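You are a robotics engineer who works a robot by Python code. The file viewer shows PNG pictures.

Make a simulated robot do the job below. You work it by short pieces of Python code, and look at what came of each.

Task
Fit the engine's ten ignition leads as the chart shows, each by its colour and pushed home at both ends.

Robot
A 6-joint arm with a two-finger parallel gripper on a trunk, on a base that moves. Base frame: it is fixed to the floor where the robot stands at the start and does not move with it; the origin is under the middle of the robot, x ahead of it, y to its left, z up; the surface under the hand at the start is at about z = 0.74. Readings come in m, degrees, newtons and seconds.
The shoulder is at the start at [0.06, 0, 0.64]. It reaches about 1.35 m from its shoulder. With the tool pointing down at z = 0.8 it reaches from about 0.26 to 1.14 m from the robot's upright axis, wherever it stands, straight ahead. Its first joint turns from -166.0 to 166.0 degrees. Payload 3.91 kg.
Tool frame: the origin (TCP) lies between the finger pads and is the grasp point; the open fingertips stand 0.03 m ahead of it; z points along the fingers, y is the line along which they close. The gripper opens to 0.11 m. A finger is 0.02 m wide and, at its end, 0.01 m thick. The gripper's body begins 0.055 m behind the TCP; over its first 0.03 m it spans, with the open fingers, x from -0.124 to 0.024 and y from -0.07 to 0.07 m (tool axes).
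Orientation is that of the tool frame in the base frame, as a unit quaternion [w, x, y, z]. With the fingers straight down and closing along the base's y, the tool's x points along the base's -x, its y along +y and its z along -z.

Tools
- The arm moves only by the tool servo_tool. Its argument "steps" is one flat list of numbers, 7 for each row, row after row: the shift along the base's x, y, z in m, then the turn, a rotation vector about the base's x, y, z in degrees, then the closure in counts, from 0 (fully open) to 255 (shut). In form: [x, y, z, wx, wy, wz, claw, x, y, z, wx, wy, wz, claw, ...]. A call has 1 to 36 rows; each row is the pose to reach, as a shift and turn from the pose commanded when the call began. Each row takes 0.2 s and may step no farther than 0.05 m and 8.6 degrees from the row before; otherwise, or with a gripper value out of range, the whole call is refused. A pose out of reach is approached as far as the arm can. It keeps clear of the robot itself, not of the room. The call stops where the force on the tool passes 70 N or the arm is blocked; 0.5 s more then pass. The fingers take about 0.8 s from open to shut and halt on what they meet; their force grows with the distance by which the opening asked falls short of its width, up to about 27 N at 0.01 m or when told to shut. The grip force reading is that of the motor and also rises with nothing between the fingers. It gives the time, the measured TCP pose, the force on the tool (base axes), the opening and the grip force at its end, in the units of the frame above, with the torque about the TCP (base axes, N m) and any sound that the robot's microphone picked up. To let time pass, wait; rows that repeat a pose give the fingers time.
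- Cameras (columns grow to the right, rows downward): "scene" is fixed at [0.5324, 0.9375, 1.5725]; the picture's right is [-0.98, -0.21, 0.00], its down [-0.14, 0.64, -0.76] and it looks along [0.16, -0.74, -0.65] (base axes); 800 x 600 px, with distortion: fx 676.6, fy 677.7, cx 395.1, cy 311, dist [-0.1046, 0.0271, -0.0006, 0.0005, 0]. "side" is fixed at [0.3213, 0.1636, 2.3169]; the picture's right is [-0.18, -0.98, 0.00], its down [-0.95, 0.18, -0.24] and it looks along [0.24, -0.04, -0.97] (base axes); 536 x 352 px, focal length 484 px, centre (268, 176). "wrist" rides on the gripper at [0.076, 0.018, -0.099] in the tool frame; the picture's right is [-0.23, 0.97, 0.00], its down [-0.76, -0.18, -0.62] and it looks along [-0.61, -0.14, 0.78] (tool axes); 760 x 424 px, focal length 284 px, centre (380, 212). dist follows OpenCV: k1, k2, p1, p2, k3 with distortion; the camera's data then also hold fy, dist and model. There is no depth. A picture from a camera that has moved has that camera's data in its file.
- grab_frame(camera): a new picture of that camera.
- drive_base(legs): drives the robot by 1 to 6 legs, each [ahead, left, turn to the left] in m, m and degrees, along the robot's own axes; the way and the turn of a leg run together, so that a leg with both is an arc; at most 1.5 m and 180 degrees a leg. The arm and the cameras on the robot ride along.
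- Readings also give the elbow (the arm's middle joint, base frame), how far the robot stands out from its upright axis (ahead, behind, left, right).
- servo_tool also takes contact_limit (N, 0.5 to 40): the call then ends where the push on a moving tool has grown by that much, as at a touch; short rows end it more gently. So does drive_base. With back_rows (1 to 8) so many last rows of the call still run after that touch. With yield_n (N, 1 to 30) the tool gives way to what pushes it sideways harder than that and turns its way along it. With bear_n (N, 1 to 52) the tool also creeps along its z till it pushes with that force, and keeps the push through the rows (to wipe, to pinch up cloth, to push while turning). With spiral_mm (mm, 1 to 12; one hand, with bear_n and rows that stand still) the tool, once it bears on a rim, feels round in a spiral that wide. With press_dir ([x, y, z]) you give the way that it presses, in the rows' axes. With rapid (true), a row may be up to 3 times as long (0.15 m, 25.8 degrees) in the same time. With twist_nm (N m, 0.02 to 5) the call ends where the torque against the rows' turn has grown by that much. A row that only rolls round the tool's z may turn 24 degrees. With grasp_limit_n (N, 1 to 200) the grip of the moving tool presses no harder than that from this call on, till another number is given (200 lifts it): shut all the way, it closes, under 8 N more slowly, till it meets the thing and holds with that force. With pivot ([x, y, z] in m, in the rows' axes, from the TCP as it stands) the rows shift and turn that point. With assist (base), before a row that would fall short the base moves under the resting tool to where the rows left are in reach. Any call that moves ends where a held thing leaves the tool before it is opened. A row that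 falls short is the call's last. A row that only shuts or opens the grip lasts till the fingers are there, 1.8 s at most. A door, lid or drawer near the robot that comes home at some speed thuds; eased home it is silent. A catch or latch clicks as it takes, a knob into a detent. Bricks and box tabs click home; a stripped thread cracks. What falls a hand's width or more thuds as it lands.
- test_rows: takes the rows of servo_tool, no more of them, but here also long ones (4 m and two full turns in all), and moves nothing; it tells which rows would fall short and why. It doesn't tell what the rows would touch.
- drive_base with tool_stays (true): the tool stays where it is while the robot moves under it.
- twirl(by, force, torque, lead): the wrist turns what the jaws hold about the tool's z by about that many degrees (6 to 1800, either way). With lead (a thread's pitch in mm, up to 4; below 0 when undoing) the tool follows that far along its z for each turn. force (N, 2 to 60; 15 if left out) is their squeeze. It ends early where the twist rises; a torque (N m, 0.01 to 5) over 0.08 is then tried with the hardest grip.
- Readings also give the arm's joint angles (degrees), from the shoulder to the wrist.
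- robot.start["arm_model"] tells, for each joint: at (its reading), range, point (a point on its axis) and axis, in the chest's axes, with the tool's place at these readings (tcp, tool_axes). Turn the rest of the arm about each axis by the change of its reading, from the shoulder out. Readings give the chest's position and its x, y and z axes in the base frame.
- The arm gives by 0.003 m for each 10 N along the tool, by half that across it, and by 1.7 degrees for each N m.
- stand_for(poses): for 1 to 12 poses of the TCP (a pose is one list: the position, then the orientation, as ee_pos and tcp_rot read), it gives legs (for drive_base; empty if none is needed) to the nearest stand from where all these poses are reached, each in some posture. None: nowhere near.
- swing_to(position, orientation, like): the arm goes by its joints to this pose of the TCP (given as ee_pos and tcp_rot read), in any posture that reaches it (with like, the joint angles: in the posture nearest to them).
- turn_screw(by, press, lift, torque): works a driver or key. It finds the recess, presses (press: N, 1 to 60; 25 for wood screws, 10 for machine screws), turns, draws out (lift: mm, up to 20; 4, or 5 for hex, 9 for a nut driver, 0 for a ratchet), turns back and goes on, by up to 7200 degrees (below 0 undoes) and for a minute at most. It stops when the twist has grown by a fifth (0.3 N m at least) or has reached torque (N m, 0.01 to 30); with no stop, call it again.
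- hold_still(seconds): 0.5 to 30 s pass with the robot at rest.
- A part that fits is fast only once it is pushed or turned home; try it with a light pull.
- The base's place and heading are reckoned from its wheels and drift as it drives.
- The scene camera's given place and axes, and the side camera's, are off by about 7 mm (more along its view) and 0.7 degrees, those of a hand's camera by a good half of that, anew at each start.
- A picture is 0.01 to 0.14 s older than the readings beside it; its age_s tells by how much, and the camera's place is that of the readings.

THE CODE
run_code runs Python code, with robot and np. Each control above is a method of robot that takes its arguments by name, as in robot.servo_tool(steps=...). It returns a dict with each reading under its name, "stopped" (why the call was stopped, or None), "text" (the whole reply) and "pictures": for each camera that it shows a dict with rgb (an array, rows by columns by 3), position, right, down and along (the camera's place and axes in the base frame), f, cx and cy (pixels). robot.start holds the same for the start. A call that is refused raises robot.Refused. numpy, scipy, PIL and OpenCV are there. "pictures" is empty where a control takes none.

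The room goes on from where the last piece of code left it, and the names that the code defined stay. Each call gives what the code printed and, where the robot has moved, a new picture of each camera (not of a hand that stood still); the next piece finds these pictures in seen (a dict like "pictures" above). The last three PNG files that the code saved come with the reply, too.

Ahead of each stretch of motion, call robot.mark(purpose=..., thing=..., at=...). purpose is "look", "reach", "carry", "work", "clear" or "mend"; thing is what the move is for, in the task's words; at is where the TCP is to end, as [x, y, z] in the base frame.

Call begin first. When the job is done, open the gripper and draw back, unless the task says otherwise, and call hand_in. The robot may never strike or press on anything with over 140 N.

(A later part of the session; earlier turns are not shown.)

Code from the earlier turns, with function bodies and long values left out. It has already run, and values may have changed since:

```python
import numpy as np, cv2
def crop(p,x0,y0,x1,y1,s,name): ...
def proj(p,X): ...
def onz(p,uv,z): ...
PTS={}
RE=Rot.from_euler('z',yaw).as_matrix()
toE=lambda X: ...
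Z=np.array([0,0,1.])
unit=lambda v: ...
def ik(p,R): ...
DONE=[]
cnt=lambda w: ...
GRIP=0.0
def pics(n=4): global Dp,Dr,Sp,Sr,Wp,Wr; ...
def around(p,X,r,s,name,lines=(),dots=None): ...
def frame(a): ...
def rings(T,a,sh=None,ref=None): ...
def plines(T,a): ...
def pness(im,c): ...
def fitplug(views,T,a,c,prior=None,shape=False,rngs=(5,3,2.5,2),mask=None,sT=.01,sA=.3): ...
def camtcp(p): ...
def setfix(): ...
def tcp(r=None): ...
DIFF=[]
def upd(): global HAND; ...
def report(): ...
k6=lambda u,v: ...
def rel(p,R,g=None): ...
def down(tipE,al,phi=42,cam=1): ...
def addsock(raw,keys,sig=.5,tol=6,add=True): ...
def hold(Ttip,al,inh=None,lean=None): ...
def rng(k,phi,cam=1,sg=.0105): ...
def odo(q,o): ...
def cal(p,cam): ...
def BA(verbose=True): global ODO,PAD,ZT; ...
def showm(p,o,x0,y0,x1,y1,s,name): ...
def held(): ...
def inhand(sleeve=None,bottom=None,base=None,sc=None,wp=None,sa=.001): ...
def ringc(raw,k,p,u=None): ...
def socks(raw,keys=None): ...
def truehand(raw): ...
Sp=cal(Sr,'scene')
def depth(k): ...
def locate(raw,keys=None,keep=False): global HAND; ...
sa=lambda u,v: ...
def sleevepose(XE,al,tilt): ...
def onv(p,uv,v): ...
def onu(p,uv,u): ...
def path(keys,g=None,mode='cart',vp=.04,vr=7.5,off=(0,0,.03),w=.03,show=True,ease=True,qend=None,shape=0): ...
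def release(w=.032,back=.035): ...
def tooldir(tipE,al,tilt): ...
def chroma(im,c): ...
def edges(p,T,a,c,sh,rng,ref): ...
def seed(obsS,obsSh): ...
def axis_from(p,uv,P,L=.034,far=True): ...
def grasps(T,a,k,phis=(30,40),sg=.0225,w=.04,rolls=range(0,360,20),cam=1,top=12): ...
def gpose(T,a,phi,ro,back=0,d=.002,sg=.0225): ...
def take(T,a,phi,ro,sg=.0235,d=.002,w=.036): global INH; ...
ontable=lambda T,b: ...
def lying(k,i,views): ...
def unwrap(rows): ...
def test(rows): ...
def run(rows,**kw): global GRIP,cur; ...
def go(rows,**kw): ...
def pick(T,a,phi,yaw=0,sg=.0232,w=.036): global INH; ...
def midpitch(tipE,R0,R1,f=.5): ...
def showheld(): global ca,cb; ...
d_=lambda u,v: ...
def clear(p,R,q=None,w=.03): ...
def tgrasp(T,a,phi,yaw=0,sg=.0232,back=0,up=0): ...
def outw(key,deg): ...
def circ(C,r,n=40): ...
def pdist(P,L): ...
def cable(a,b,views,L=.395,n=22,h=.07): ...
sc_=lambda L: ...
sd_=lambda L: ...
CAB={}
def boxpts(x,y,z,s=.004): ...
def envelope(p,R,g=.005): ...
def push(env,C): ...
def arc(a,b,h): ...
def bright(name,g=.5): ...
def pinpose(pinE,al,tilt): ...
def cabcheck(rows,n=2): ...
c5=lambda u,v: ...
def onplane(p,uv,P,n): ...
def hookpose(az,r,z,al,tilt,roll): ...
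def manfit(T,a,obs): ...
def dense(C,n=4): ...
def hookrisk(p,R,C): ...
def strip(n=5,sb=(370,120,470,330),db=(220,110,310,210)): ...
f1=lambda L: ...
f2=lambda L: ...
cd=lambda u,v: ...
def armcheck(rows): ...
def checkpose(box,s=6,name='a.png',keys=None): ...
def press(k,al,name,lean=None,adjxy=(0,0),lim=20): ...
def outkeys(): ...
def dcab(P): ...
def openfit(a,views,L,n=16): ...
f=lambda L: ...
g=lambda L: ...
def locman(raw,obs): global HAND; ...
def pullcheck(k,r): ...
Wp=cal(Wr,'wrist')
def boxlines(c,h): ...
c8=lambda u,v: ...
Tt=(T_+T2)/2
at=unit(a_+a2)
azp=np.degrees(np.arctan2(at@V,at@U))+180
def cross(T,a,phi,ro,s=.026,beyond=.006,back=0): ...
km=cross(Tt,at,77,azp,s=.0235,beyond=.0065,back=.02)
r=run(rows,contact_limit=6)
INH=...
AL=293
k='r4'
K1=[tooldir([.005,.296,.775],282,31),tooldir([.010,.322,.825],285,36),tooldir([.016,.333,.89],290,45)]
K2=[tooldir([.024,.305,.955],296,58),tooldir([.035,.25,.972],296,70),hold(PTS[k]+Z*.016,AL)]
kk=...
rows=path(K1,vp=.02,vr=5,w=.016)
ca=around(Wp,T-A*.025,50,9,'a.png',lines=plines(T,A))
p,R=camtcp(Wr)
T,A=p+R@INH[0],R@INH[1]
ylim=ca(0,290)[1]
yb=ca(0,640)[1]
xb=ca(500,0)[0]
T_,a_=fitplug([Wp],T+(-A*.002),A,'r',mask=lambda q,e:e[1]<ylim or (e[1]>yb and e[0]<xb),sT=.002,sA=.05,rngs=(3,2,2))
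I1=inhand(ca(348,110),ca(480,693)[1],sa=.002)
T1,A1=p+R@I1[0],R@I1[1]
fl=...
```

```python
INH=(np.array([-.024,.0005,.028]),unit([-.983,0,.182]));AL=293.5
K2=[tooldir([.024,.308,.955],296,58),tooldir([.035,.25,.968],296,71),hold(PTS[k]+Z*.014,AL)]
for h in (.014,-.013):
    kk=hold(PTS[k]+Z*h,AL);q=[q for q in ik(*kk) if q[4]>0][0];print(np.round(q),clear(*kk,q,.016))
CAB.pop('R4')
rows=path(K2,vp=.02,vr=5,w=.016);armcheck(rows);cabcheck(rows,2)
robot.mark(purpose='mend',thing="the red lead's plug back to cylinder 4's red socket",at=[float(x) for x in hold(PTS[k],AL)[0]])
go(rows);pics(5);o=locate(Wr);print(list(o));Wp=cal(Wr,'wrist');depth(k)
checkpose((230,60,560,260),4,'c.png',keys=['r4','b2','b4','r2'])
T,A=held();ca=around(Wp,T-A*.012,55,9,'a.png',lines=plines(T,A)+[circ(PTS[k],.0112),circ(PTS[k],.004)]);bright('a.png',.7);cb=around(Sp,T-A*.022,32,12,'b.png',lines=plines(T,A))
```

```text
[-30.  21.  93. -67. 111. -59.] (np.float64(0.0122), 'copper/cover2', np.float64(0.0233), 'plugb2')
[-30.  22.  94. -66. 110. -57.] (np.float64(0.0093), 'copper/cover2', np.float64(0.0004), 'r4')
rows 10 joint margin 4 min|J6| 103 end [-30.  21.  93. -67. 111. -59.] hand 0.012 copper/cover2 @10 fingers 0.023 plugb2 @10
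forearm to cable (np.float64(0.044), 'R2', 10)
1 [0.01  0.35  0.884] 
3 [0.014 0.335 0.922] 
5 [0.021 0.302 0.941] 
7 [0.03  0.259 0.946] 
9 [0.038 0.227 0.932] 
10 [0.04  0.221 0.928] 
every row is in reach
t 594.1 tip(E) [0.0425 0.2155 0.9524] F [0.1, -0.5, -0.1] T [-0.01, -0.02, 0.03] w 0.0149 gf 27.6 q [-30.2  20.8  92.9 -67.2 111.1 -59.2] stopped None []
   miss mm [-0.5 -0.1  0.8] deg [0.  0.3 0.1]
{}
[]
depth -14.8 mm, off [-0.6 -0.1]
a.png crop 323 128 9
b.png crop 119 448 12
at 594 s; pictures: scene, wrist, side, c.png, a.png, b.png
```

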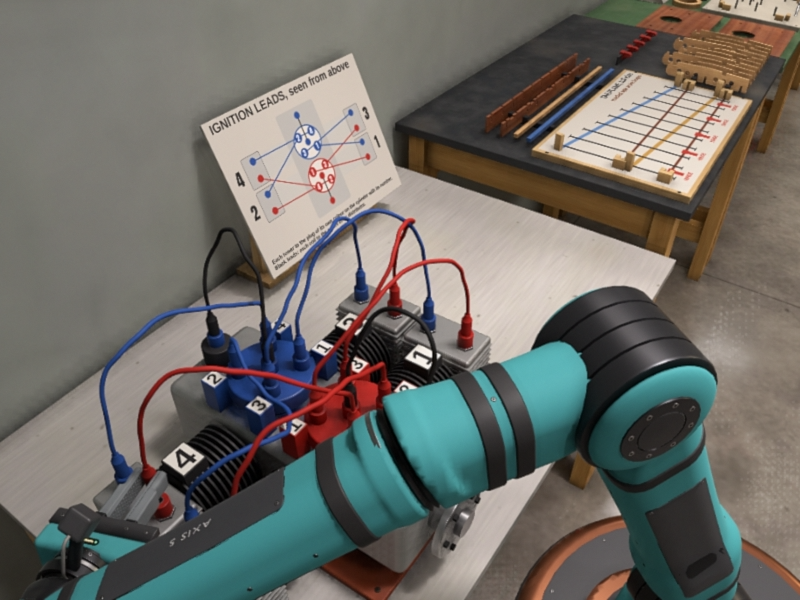

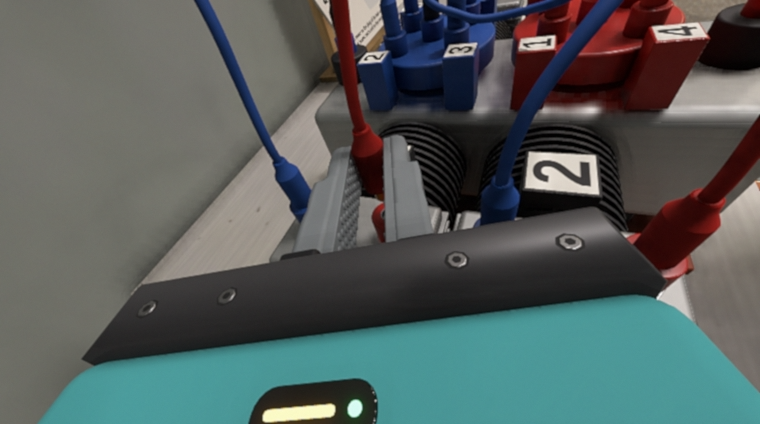

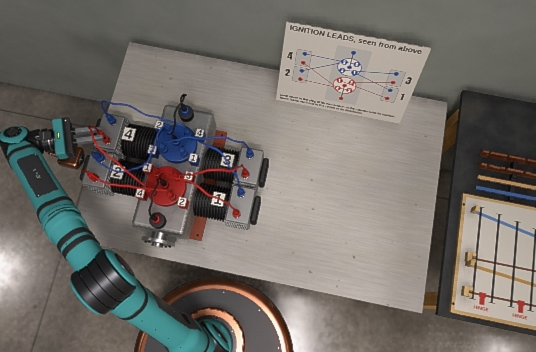

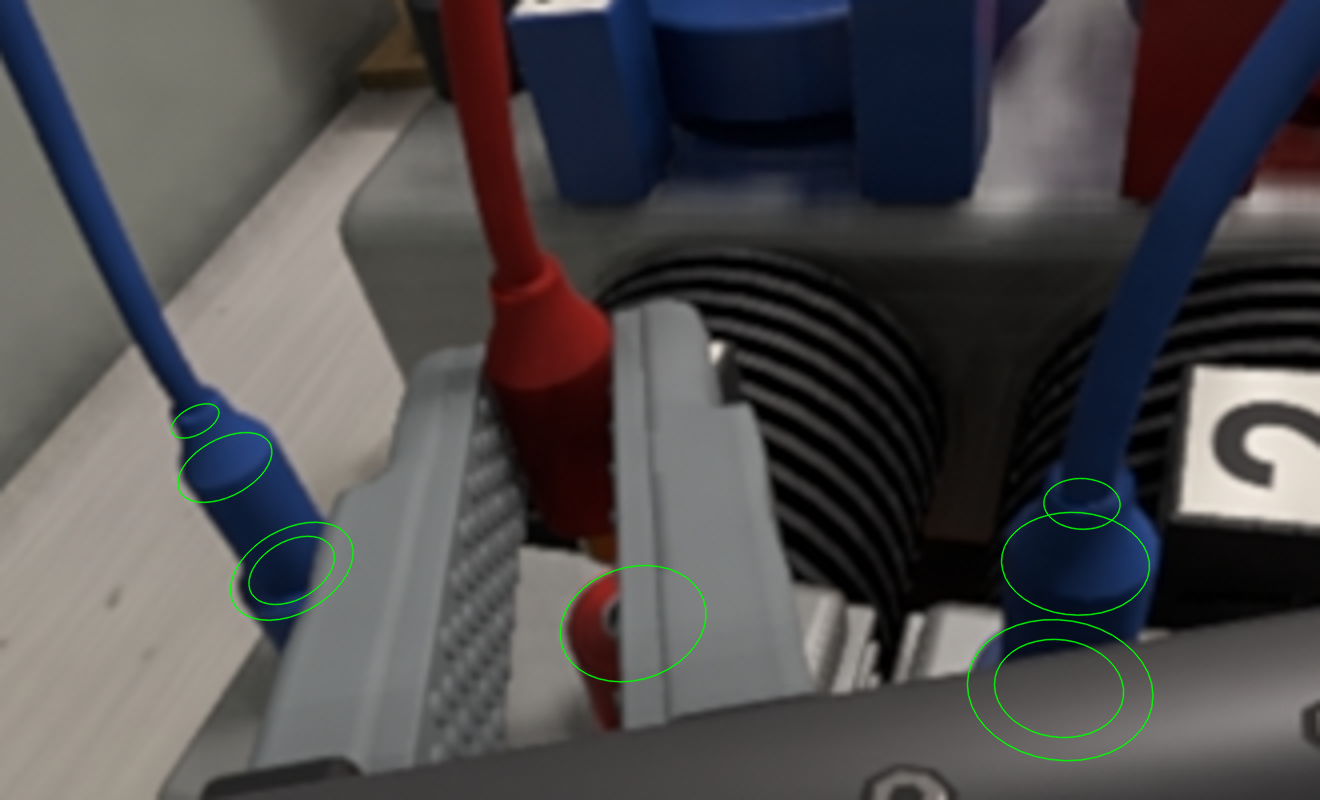

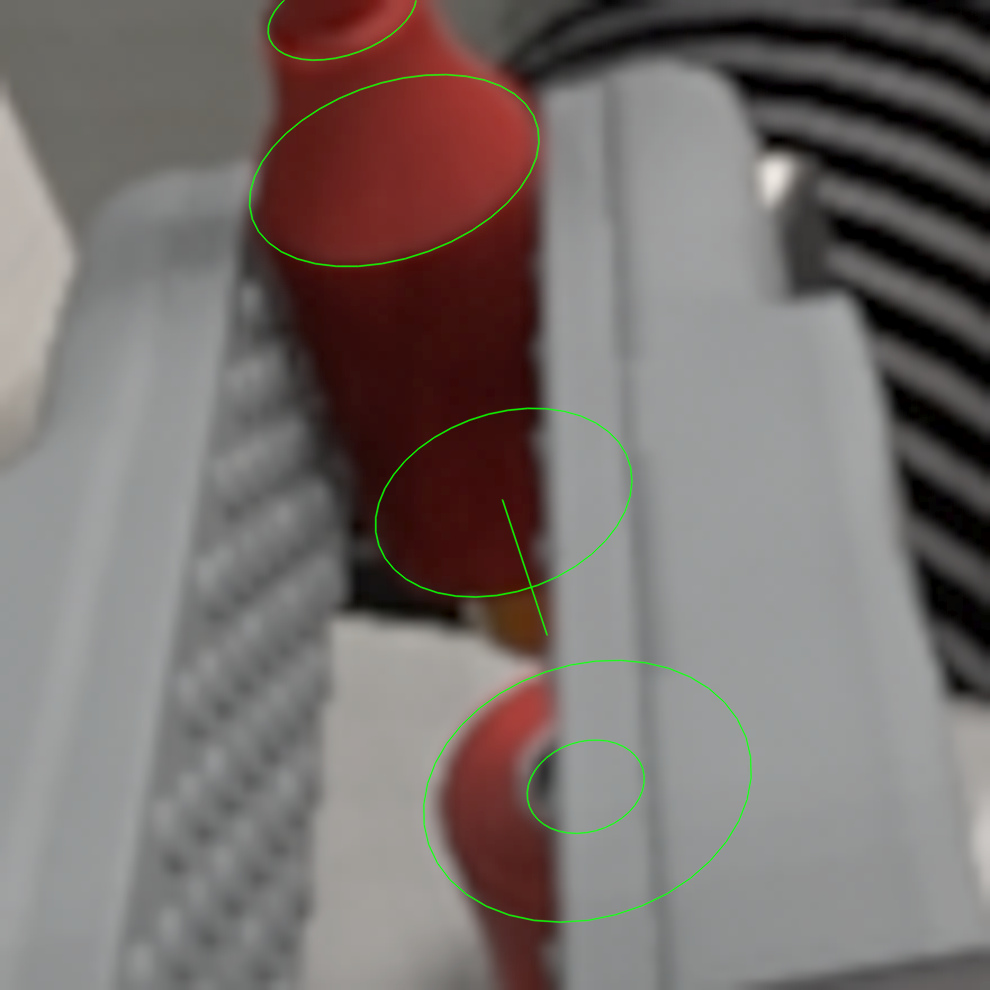

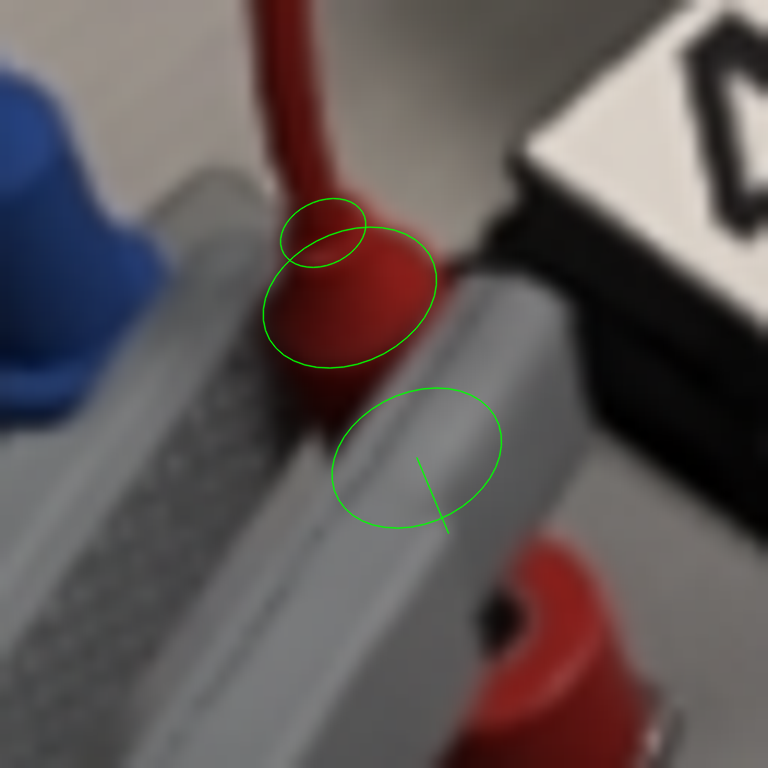

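```python
locman(Wr,[(PTS['r4'],proj(Wp,PTS['r4'])[0]+[1.0,-1.8]),(PTS['b4']+Z*.026,proj(Wp,PTS['b4']+Z*.026)[0]+[1.3,-2.2]),(PTS['b2']+Z*.026,proj(Wp,PTS['b2']+Z*.026)[0]+[1.6,-2.4])]);Wp=cal(Wr,'wrist');depth(k)
p,R=tcp();pin=p+(PTS[k]-held()[0])
robot.mark(purpose='work',thing="press the red lead's plug on cylinder 4 home",at=[float(x) for x in pin-Z*.012])
hs=[.01,.005,.002,-.001,-.004,-.007,-.010,-.0125,-.0145,-.0165]
r=run([rel(pin+Z*h,R) for h in hs],contact_limit=20);ok='snap' in r['text'];depth(k)
if ok:
    up=max(r['ft_force'][2],0)/3400+.0012
    r=run([[0,0,up*.6,0,0,0,255],[0,0,up,0,0,0,255],[0,0,up,0,0,0,255]]);depth(k)
    if -2.5<r['ft_force'][2] and 'pop' not in r['text']:
        r=run([[0,0,.001,0,0,0,255]]*2);depth(k)
pics(4);crop(Wp,230,60,560,260,4,'a.png');bright('a.png',.7);crop(Sp,60,330,420,600,3,'b.png')
```

```text
pose fix mm [ 0.8  0.8 -0.6] res px 0.21
depth -14.2 mm, off [0.2 0.7]
t 596.0 tip(E) [0.0443 0.2144 0.941 ] F [-0.8, -0.7, 2.9] T [-0.09, 0.0, -0.05] w 0.0149 gf 27.1 q [-30.2  21.1  93.9 -67.  110.6 -57.9] stopped stopped in row 7: the force on the tool changed by as much as was asked; the commanded pose now lies on the row's line, as far along as the tool got ["stopped in row 7: the force on the tool changed by as much as was asked; the commanded pose now lies on the row's line, as far along as the tool got"]
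   miss mm [ 0.7 -1.7 19.8] deg [-0.3 -0.2 -0. ]
depth -3.4 mm, off [ 0.8 -1.9]
at 596 s; pictures: scene, wrist, side, a.png, b.png
```

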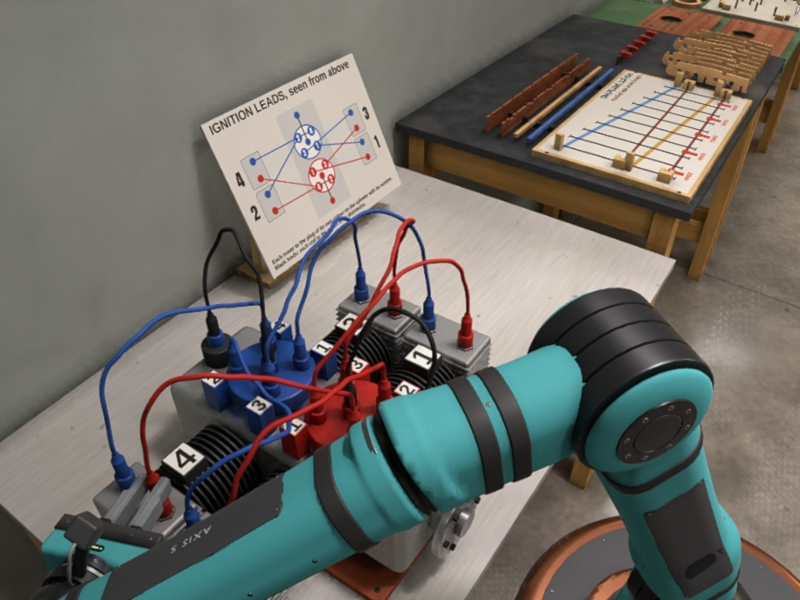

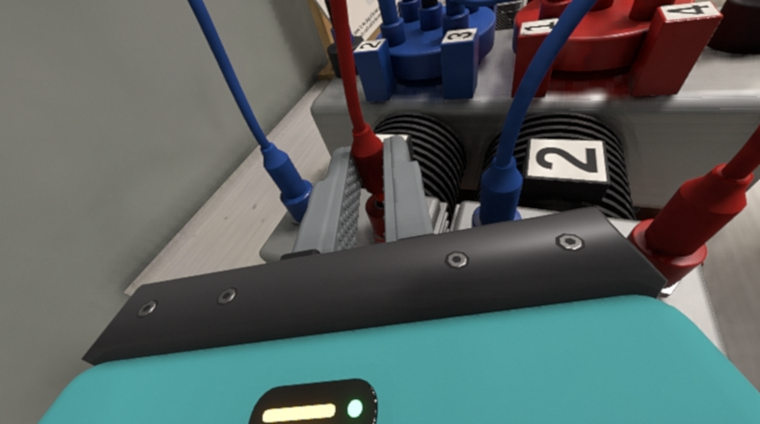

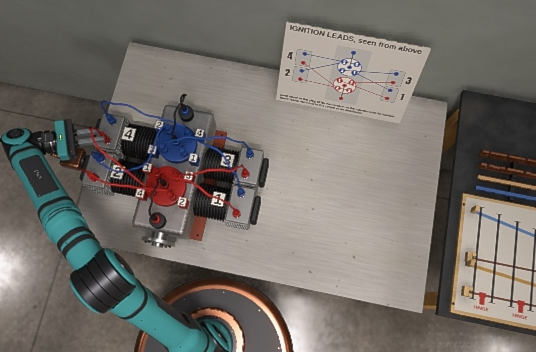

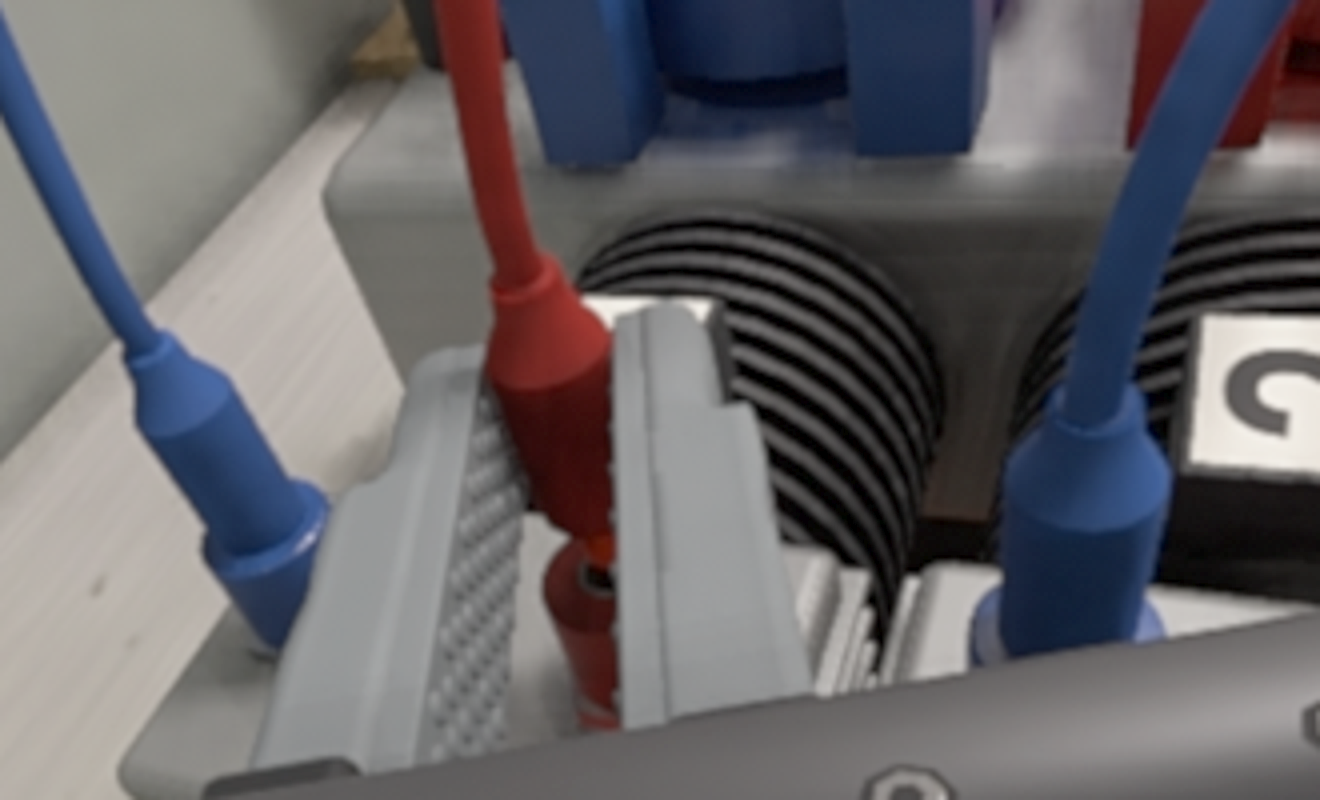

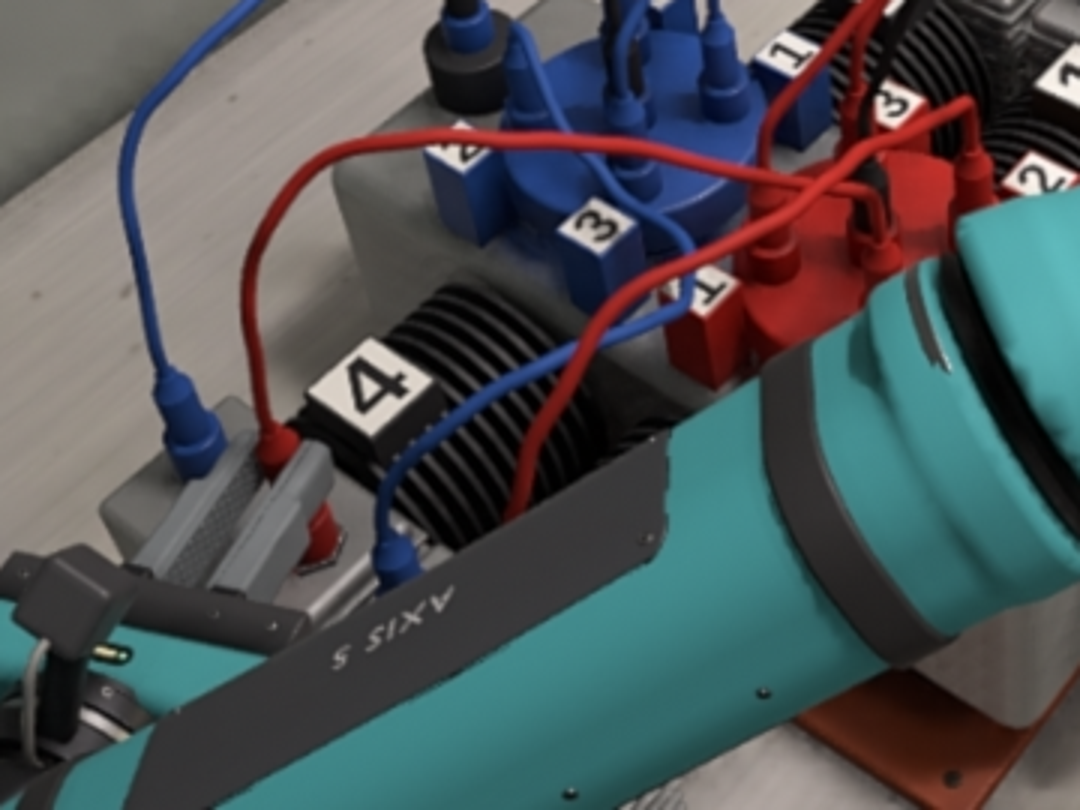

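```python
T,A=held();c1=around(Wp,T,24,20,'a.png',lines=plines(T,A)+[circ(PTS[k],.0112),circ(PTS[k],.004)]);bright('a.png',.5)
c1=around(Wp,T,24,20,'b.png');bright('b.png',.5)
checkpose((250,110,560,240),4,'c.png',keys=['r4','b2','b4','r2']);print(np.round(np.array(DIFF[-3:]),2),toE(Wp['position']))
```

```text
a.png crop 359 174 20
b.png crop 359 174 20
[[ 0.99 -0.78 -0.48 -0.13  0.05  0.07]
 [ 1.04 -0.07  0.64 -0.18  0.08 -0.08]
 [ 2.68 -1.89 -0.98 -0.11  0.04 -0.06]] [-0.0212  0.3139  1.0315]
at 596 s; pictures: a.png, b.png, c.png
```

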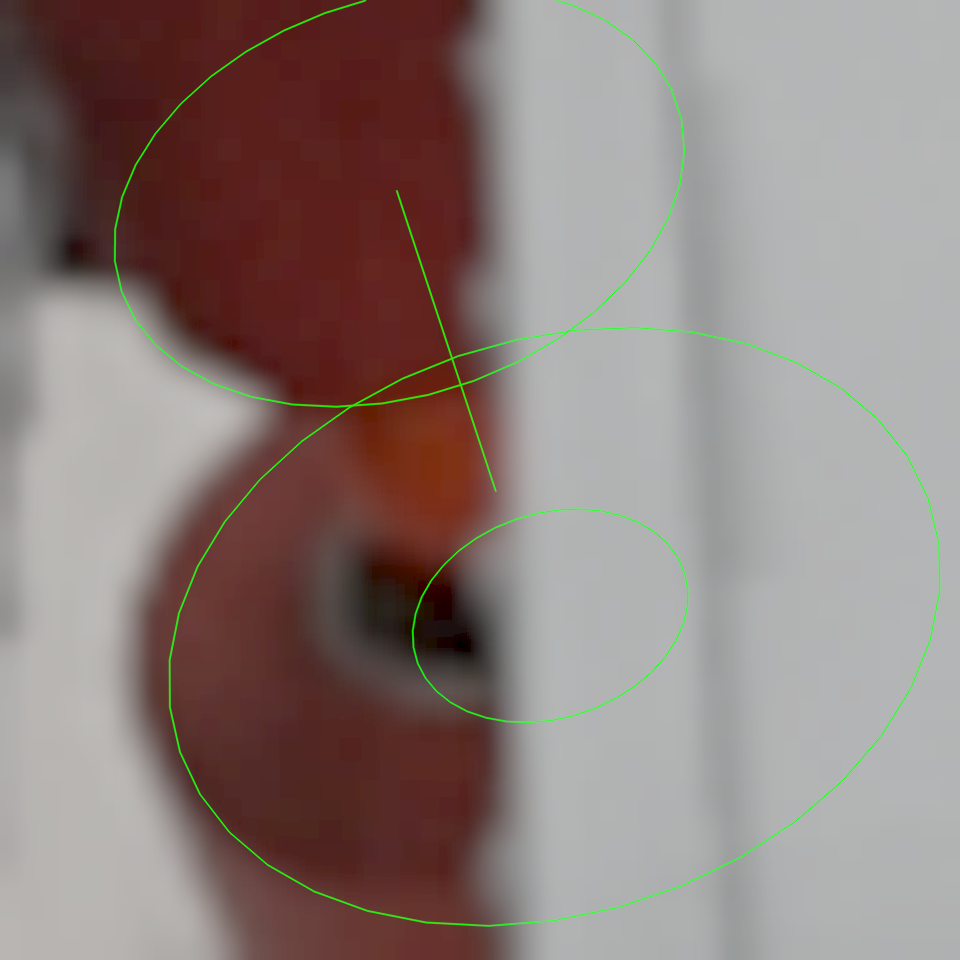

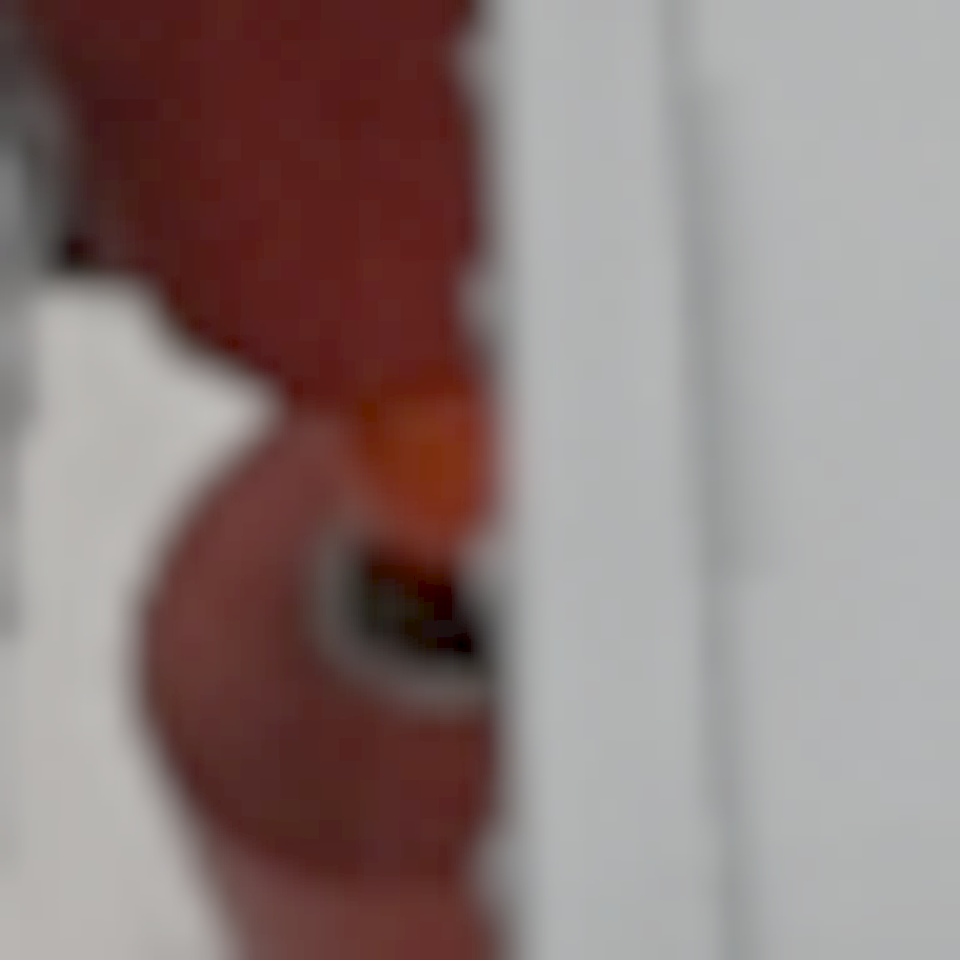

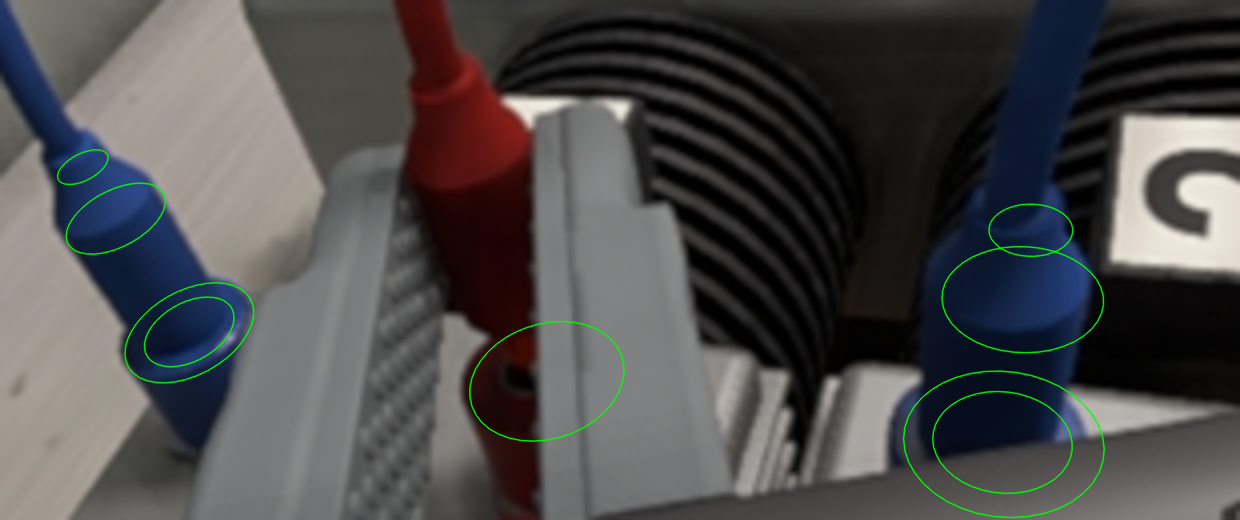

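```python
zt=PTS[k][2];dv=onz(Wp,c1(488,578),zt)-onz(Wp,c1(492,497),zt);print(dv@RE)
robot.mark(purpose='work',thing="press the red lead's plug on cylinder 4 home",at=[float(x) for x in tcp()[0]+dv-Z*.012])
hs=[.0025,.002,-.001,-.004,-.007,-.010,-.0125,-.0145,-.0165]
r=run([[dv[0]*(.6 if i==0 else 1),dv[1]*(.6 if i==0 else 1),h,0,0,0,255] for i,h in enumerate(hs)],contact_limit=20);ok='snap' in r['text'];depth(k)
if ok:
    up=max(r['ft_force'][2],0)/3400+.0012
    r=run([[0,0,up*.6,0,0,0,255],[0,0,up,0,0,0,255],[0,0,up,0,0,0,255]]);depth(k)
    if -2.5<r['ft_force'][2] and 'pop' not in r['text']:
        r=run([[0,0,.001,0,0,0,255]]*2);depth(k)
pics(4);crop(Wp,230,60,560,260,4,'a.png');bright('a.png',.7);crop(Sp,60,330,420,600,3,'b.png')
```

```text
[-0.001  0.003  0.   ]
t 598.0 tip(E) [0.0411 0.2181 0.927 ] F [1.8, 0.2, 18.0] T [-0.36, -0.01, 0.04] w 0.0149 gf 27.4 q [-30.4  21.8  94.4 -66.9 110.5 -56.6] stopped None ['heard: snap']
   miss mm [-1.9  1.5  2.3] deg [-0.4 -0.3  0.1]
depth 10.7 mm, off [-0.7  2.6]
t 598.9 tip(E) [0.0431 0.2176 0.9285] F [-0.8, 0.8, -4.5] T [0.13, 0.05, -0.09] w 0.0149 gf 27.2 q [-30.3  21.6  94.3 -66.2 110.3 -57.1] stopped None []
   miss mm [ 1.8 -1.4 -4.5] deg [ 0.8  0.5 -0.1]
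depth 9.0 mm, off [0.7 1.7]
at 599 s; pictures: scene, wrist, side, a.png, b.png
```

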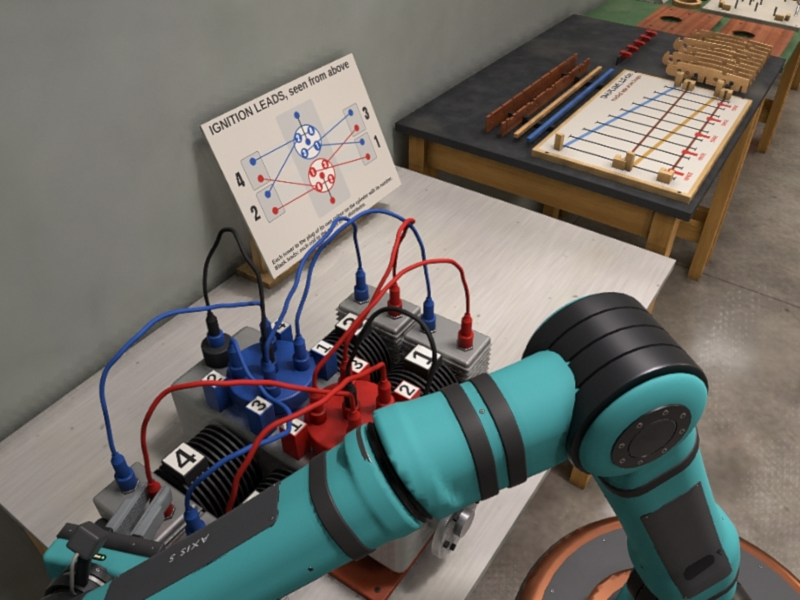

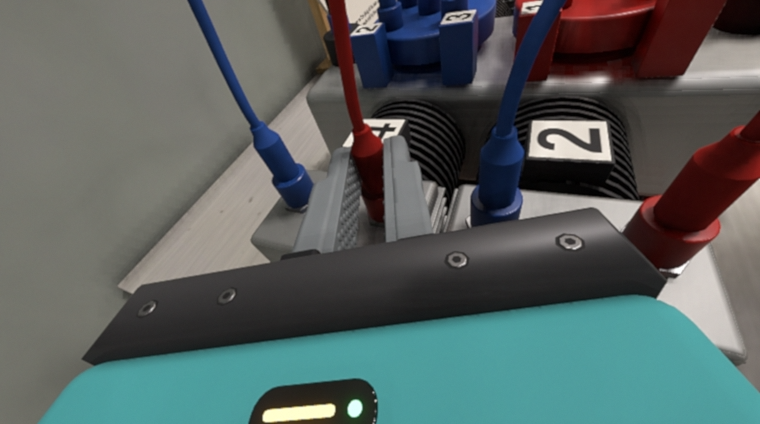

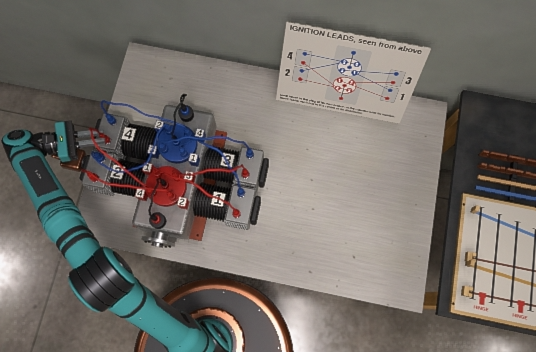

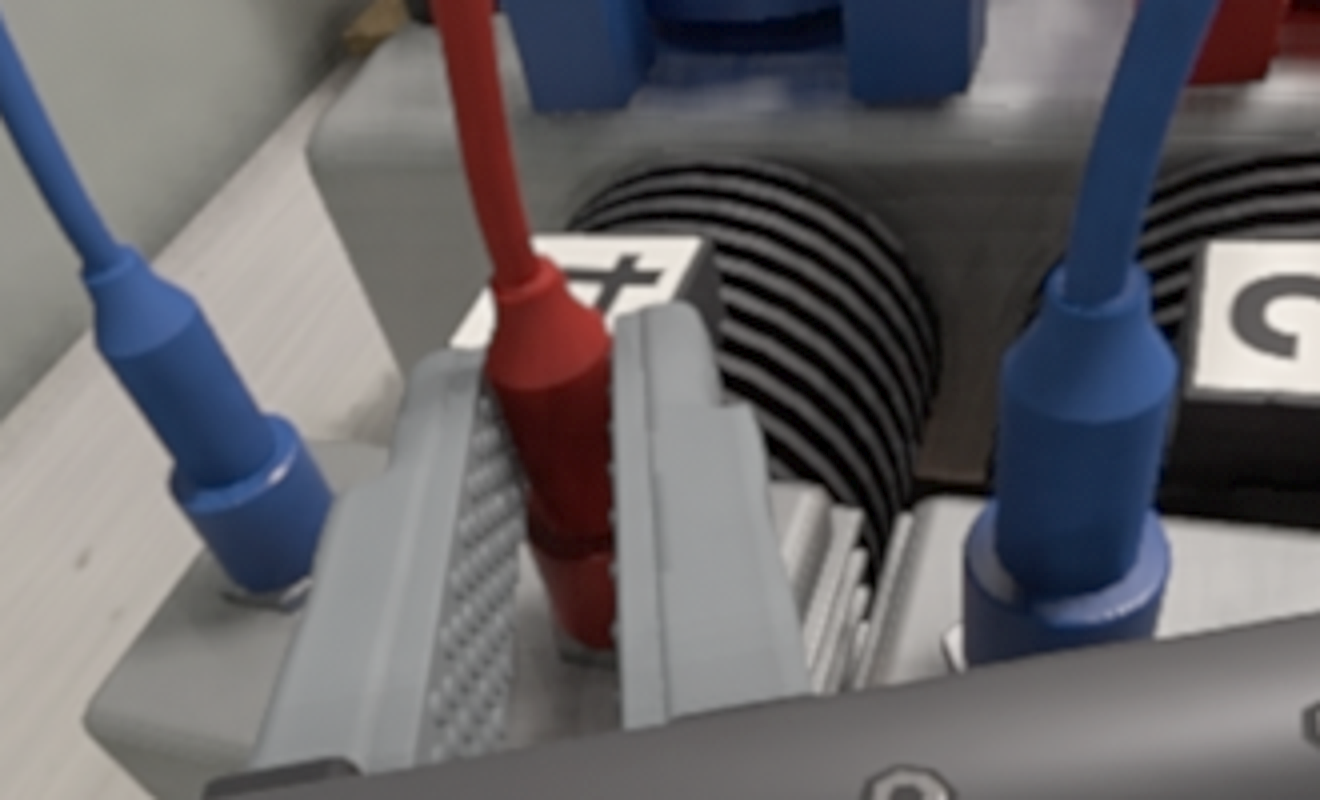

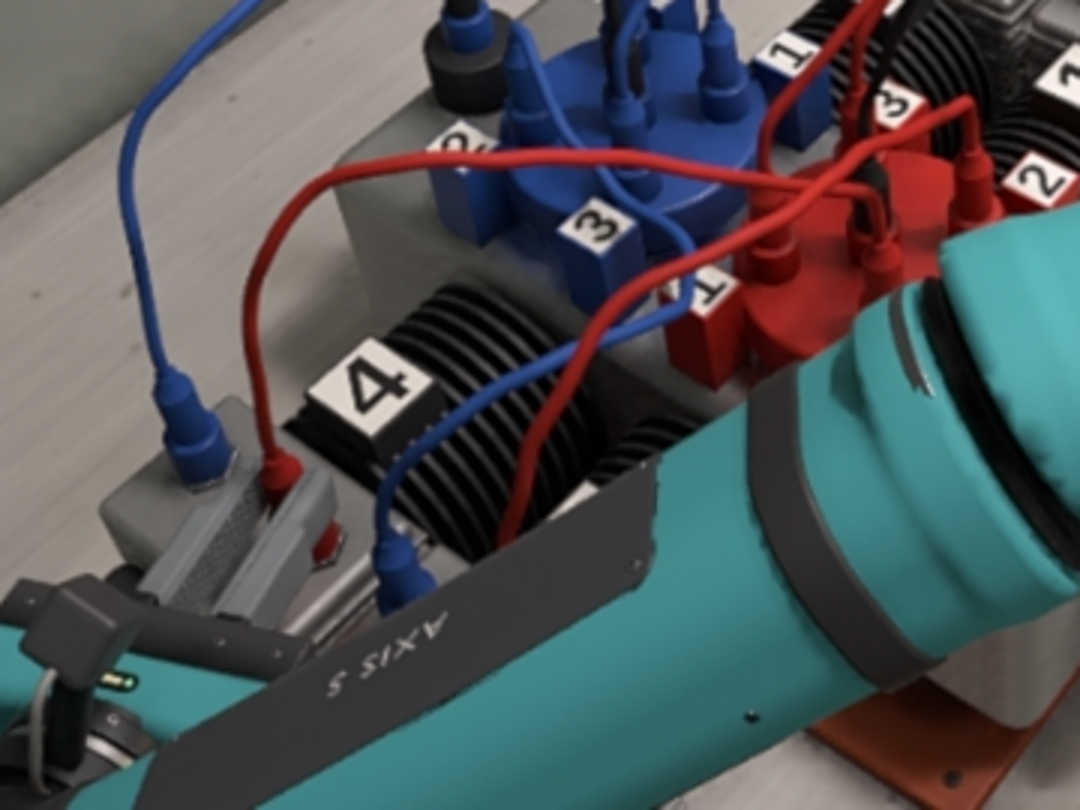

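```python
DONE.append('r4');CAB['R4']=arc('R4','r4',.13)
p,R=tcp();ke=tooldir([-.03,.36,1.10],300,42)
rows=path([(p-R[:,2]*.06+Z*.012,R),tooldir([-.01,.33,1.01],297,60),ke],g=cnt(.03),vp=.035,vr=6);cabcheck(rows,2);assert armcheck(rows)>.02
robot.mark(purpose='clear',thing='the plug just pressed home on cylinder 4',at=[float(x) for x in ke[0]])
run([[0,0,-.0012,0,0,0,GRIP],[0,0,-.0012,0,0,0,cnt(.03)]]);p,R=tcp()
rows=path([(p-R[:,2]*.06+Z*.012,R),tooldir([-.01,.33,1.01],297,60),ke],g=lambda f:cnt(.03+.08*np.clip((f-.35)/.6,0,1)),vp=.035,vr=6)
go(rows);pics(6)
crop(Sp,80,190,520,590,3,'a.png');crop(Wp,0,0,760,260,2,'b.png');crop(Dp,70,90,290,260,5,'c.png')
```

```text
rows 10 joint margin 1 min|J6| 112 end [-37.  22.  63. -40. 113. -72.] hand 0.026 copper/cover2 @1 fingers 0.008 plugr4 @1
1 [0.034 0.238 0.91 ] 
3 [0.01  0.291 0.937] 
5 [-0.01   0.329  0.972] 
7 [-0.026  0.357  1.02 ] 
9 [-0.038  0.374  1.074] 
10 [-0.04   0.376  1.085] 
forearm to cable (np.float64(0.053), 'R2', 1)
t 599.5 tip(E) [0.0426 0.2149 0.9276] F [-0.4, -0.3, -0.6] T [-0.01, -0.03, 0.02] w 0.0298 gf 0.2 q [-30.3  21.6  94.5 -66.4 110.4 -57. ] stopped None []
   miss mm [-1.5 -2.2  0.2] deg [-0.3 -0.   0. ]
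rows 10 joint margin 1 min|J6| 111 end [-37.  22.  63. -40. 113. -72.] hand 0.023 copper/cover2 @1 fingers 0.009 plugr4 @1
every row is in reach
t 602.1 tip(E) [-0.0308  0.3623  1.1002] F [0.6, -0.1, 0.1] T [0.01, 0.0, 0.0] w 0.1096 gf 0.0 q [-36.6  21.3  62.5 -39.1 113.7 -71.4] stopped None []
   miss mm [0.3 2.3 0.3] deg [ 0.3  0.3 -0.2]
at 602 s; pictures: scene, wrist, side, a.png, b.png, c.png
```

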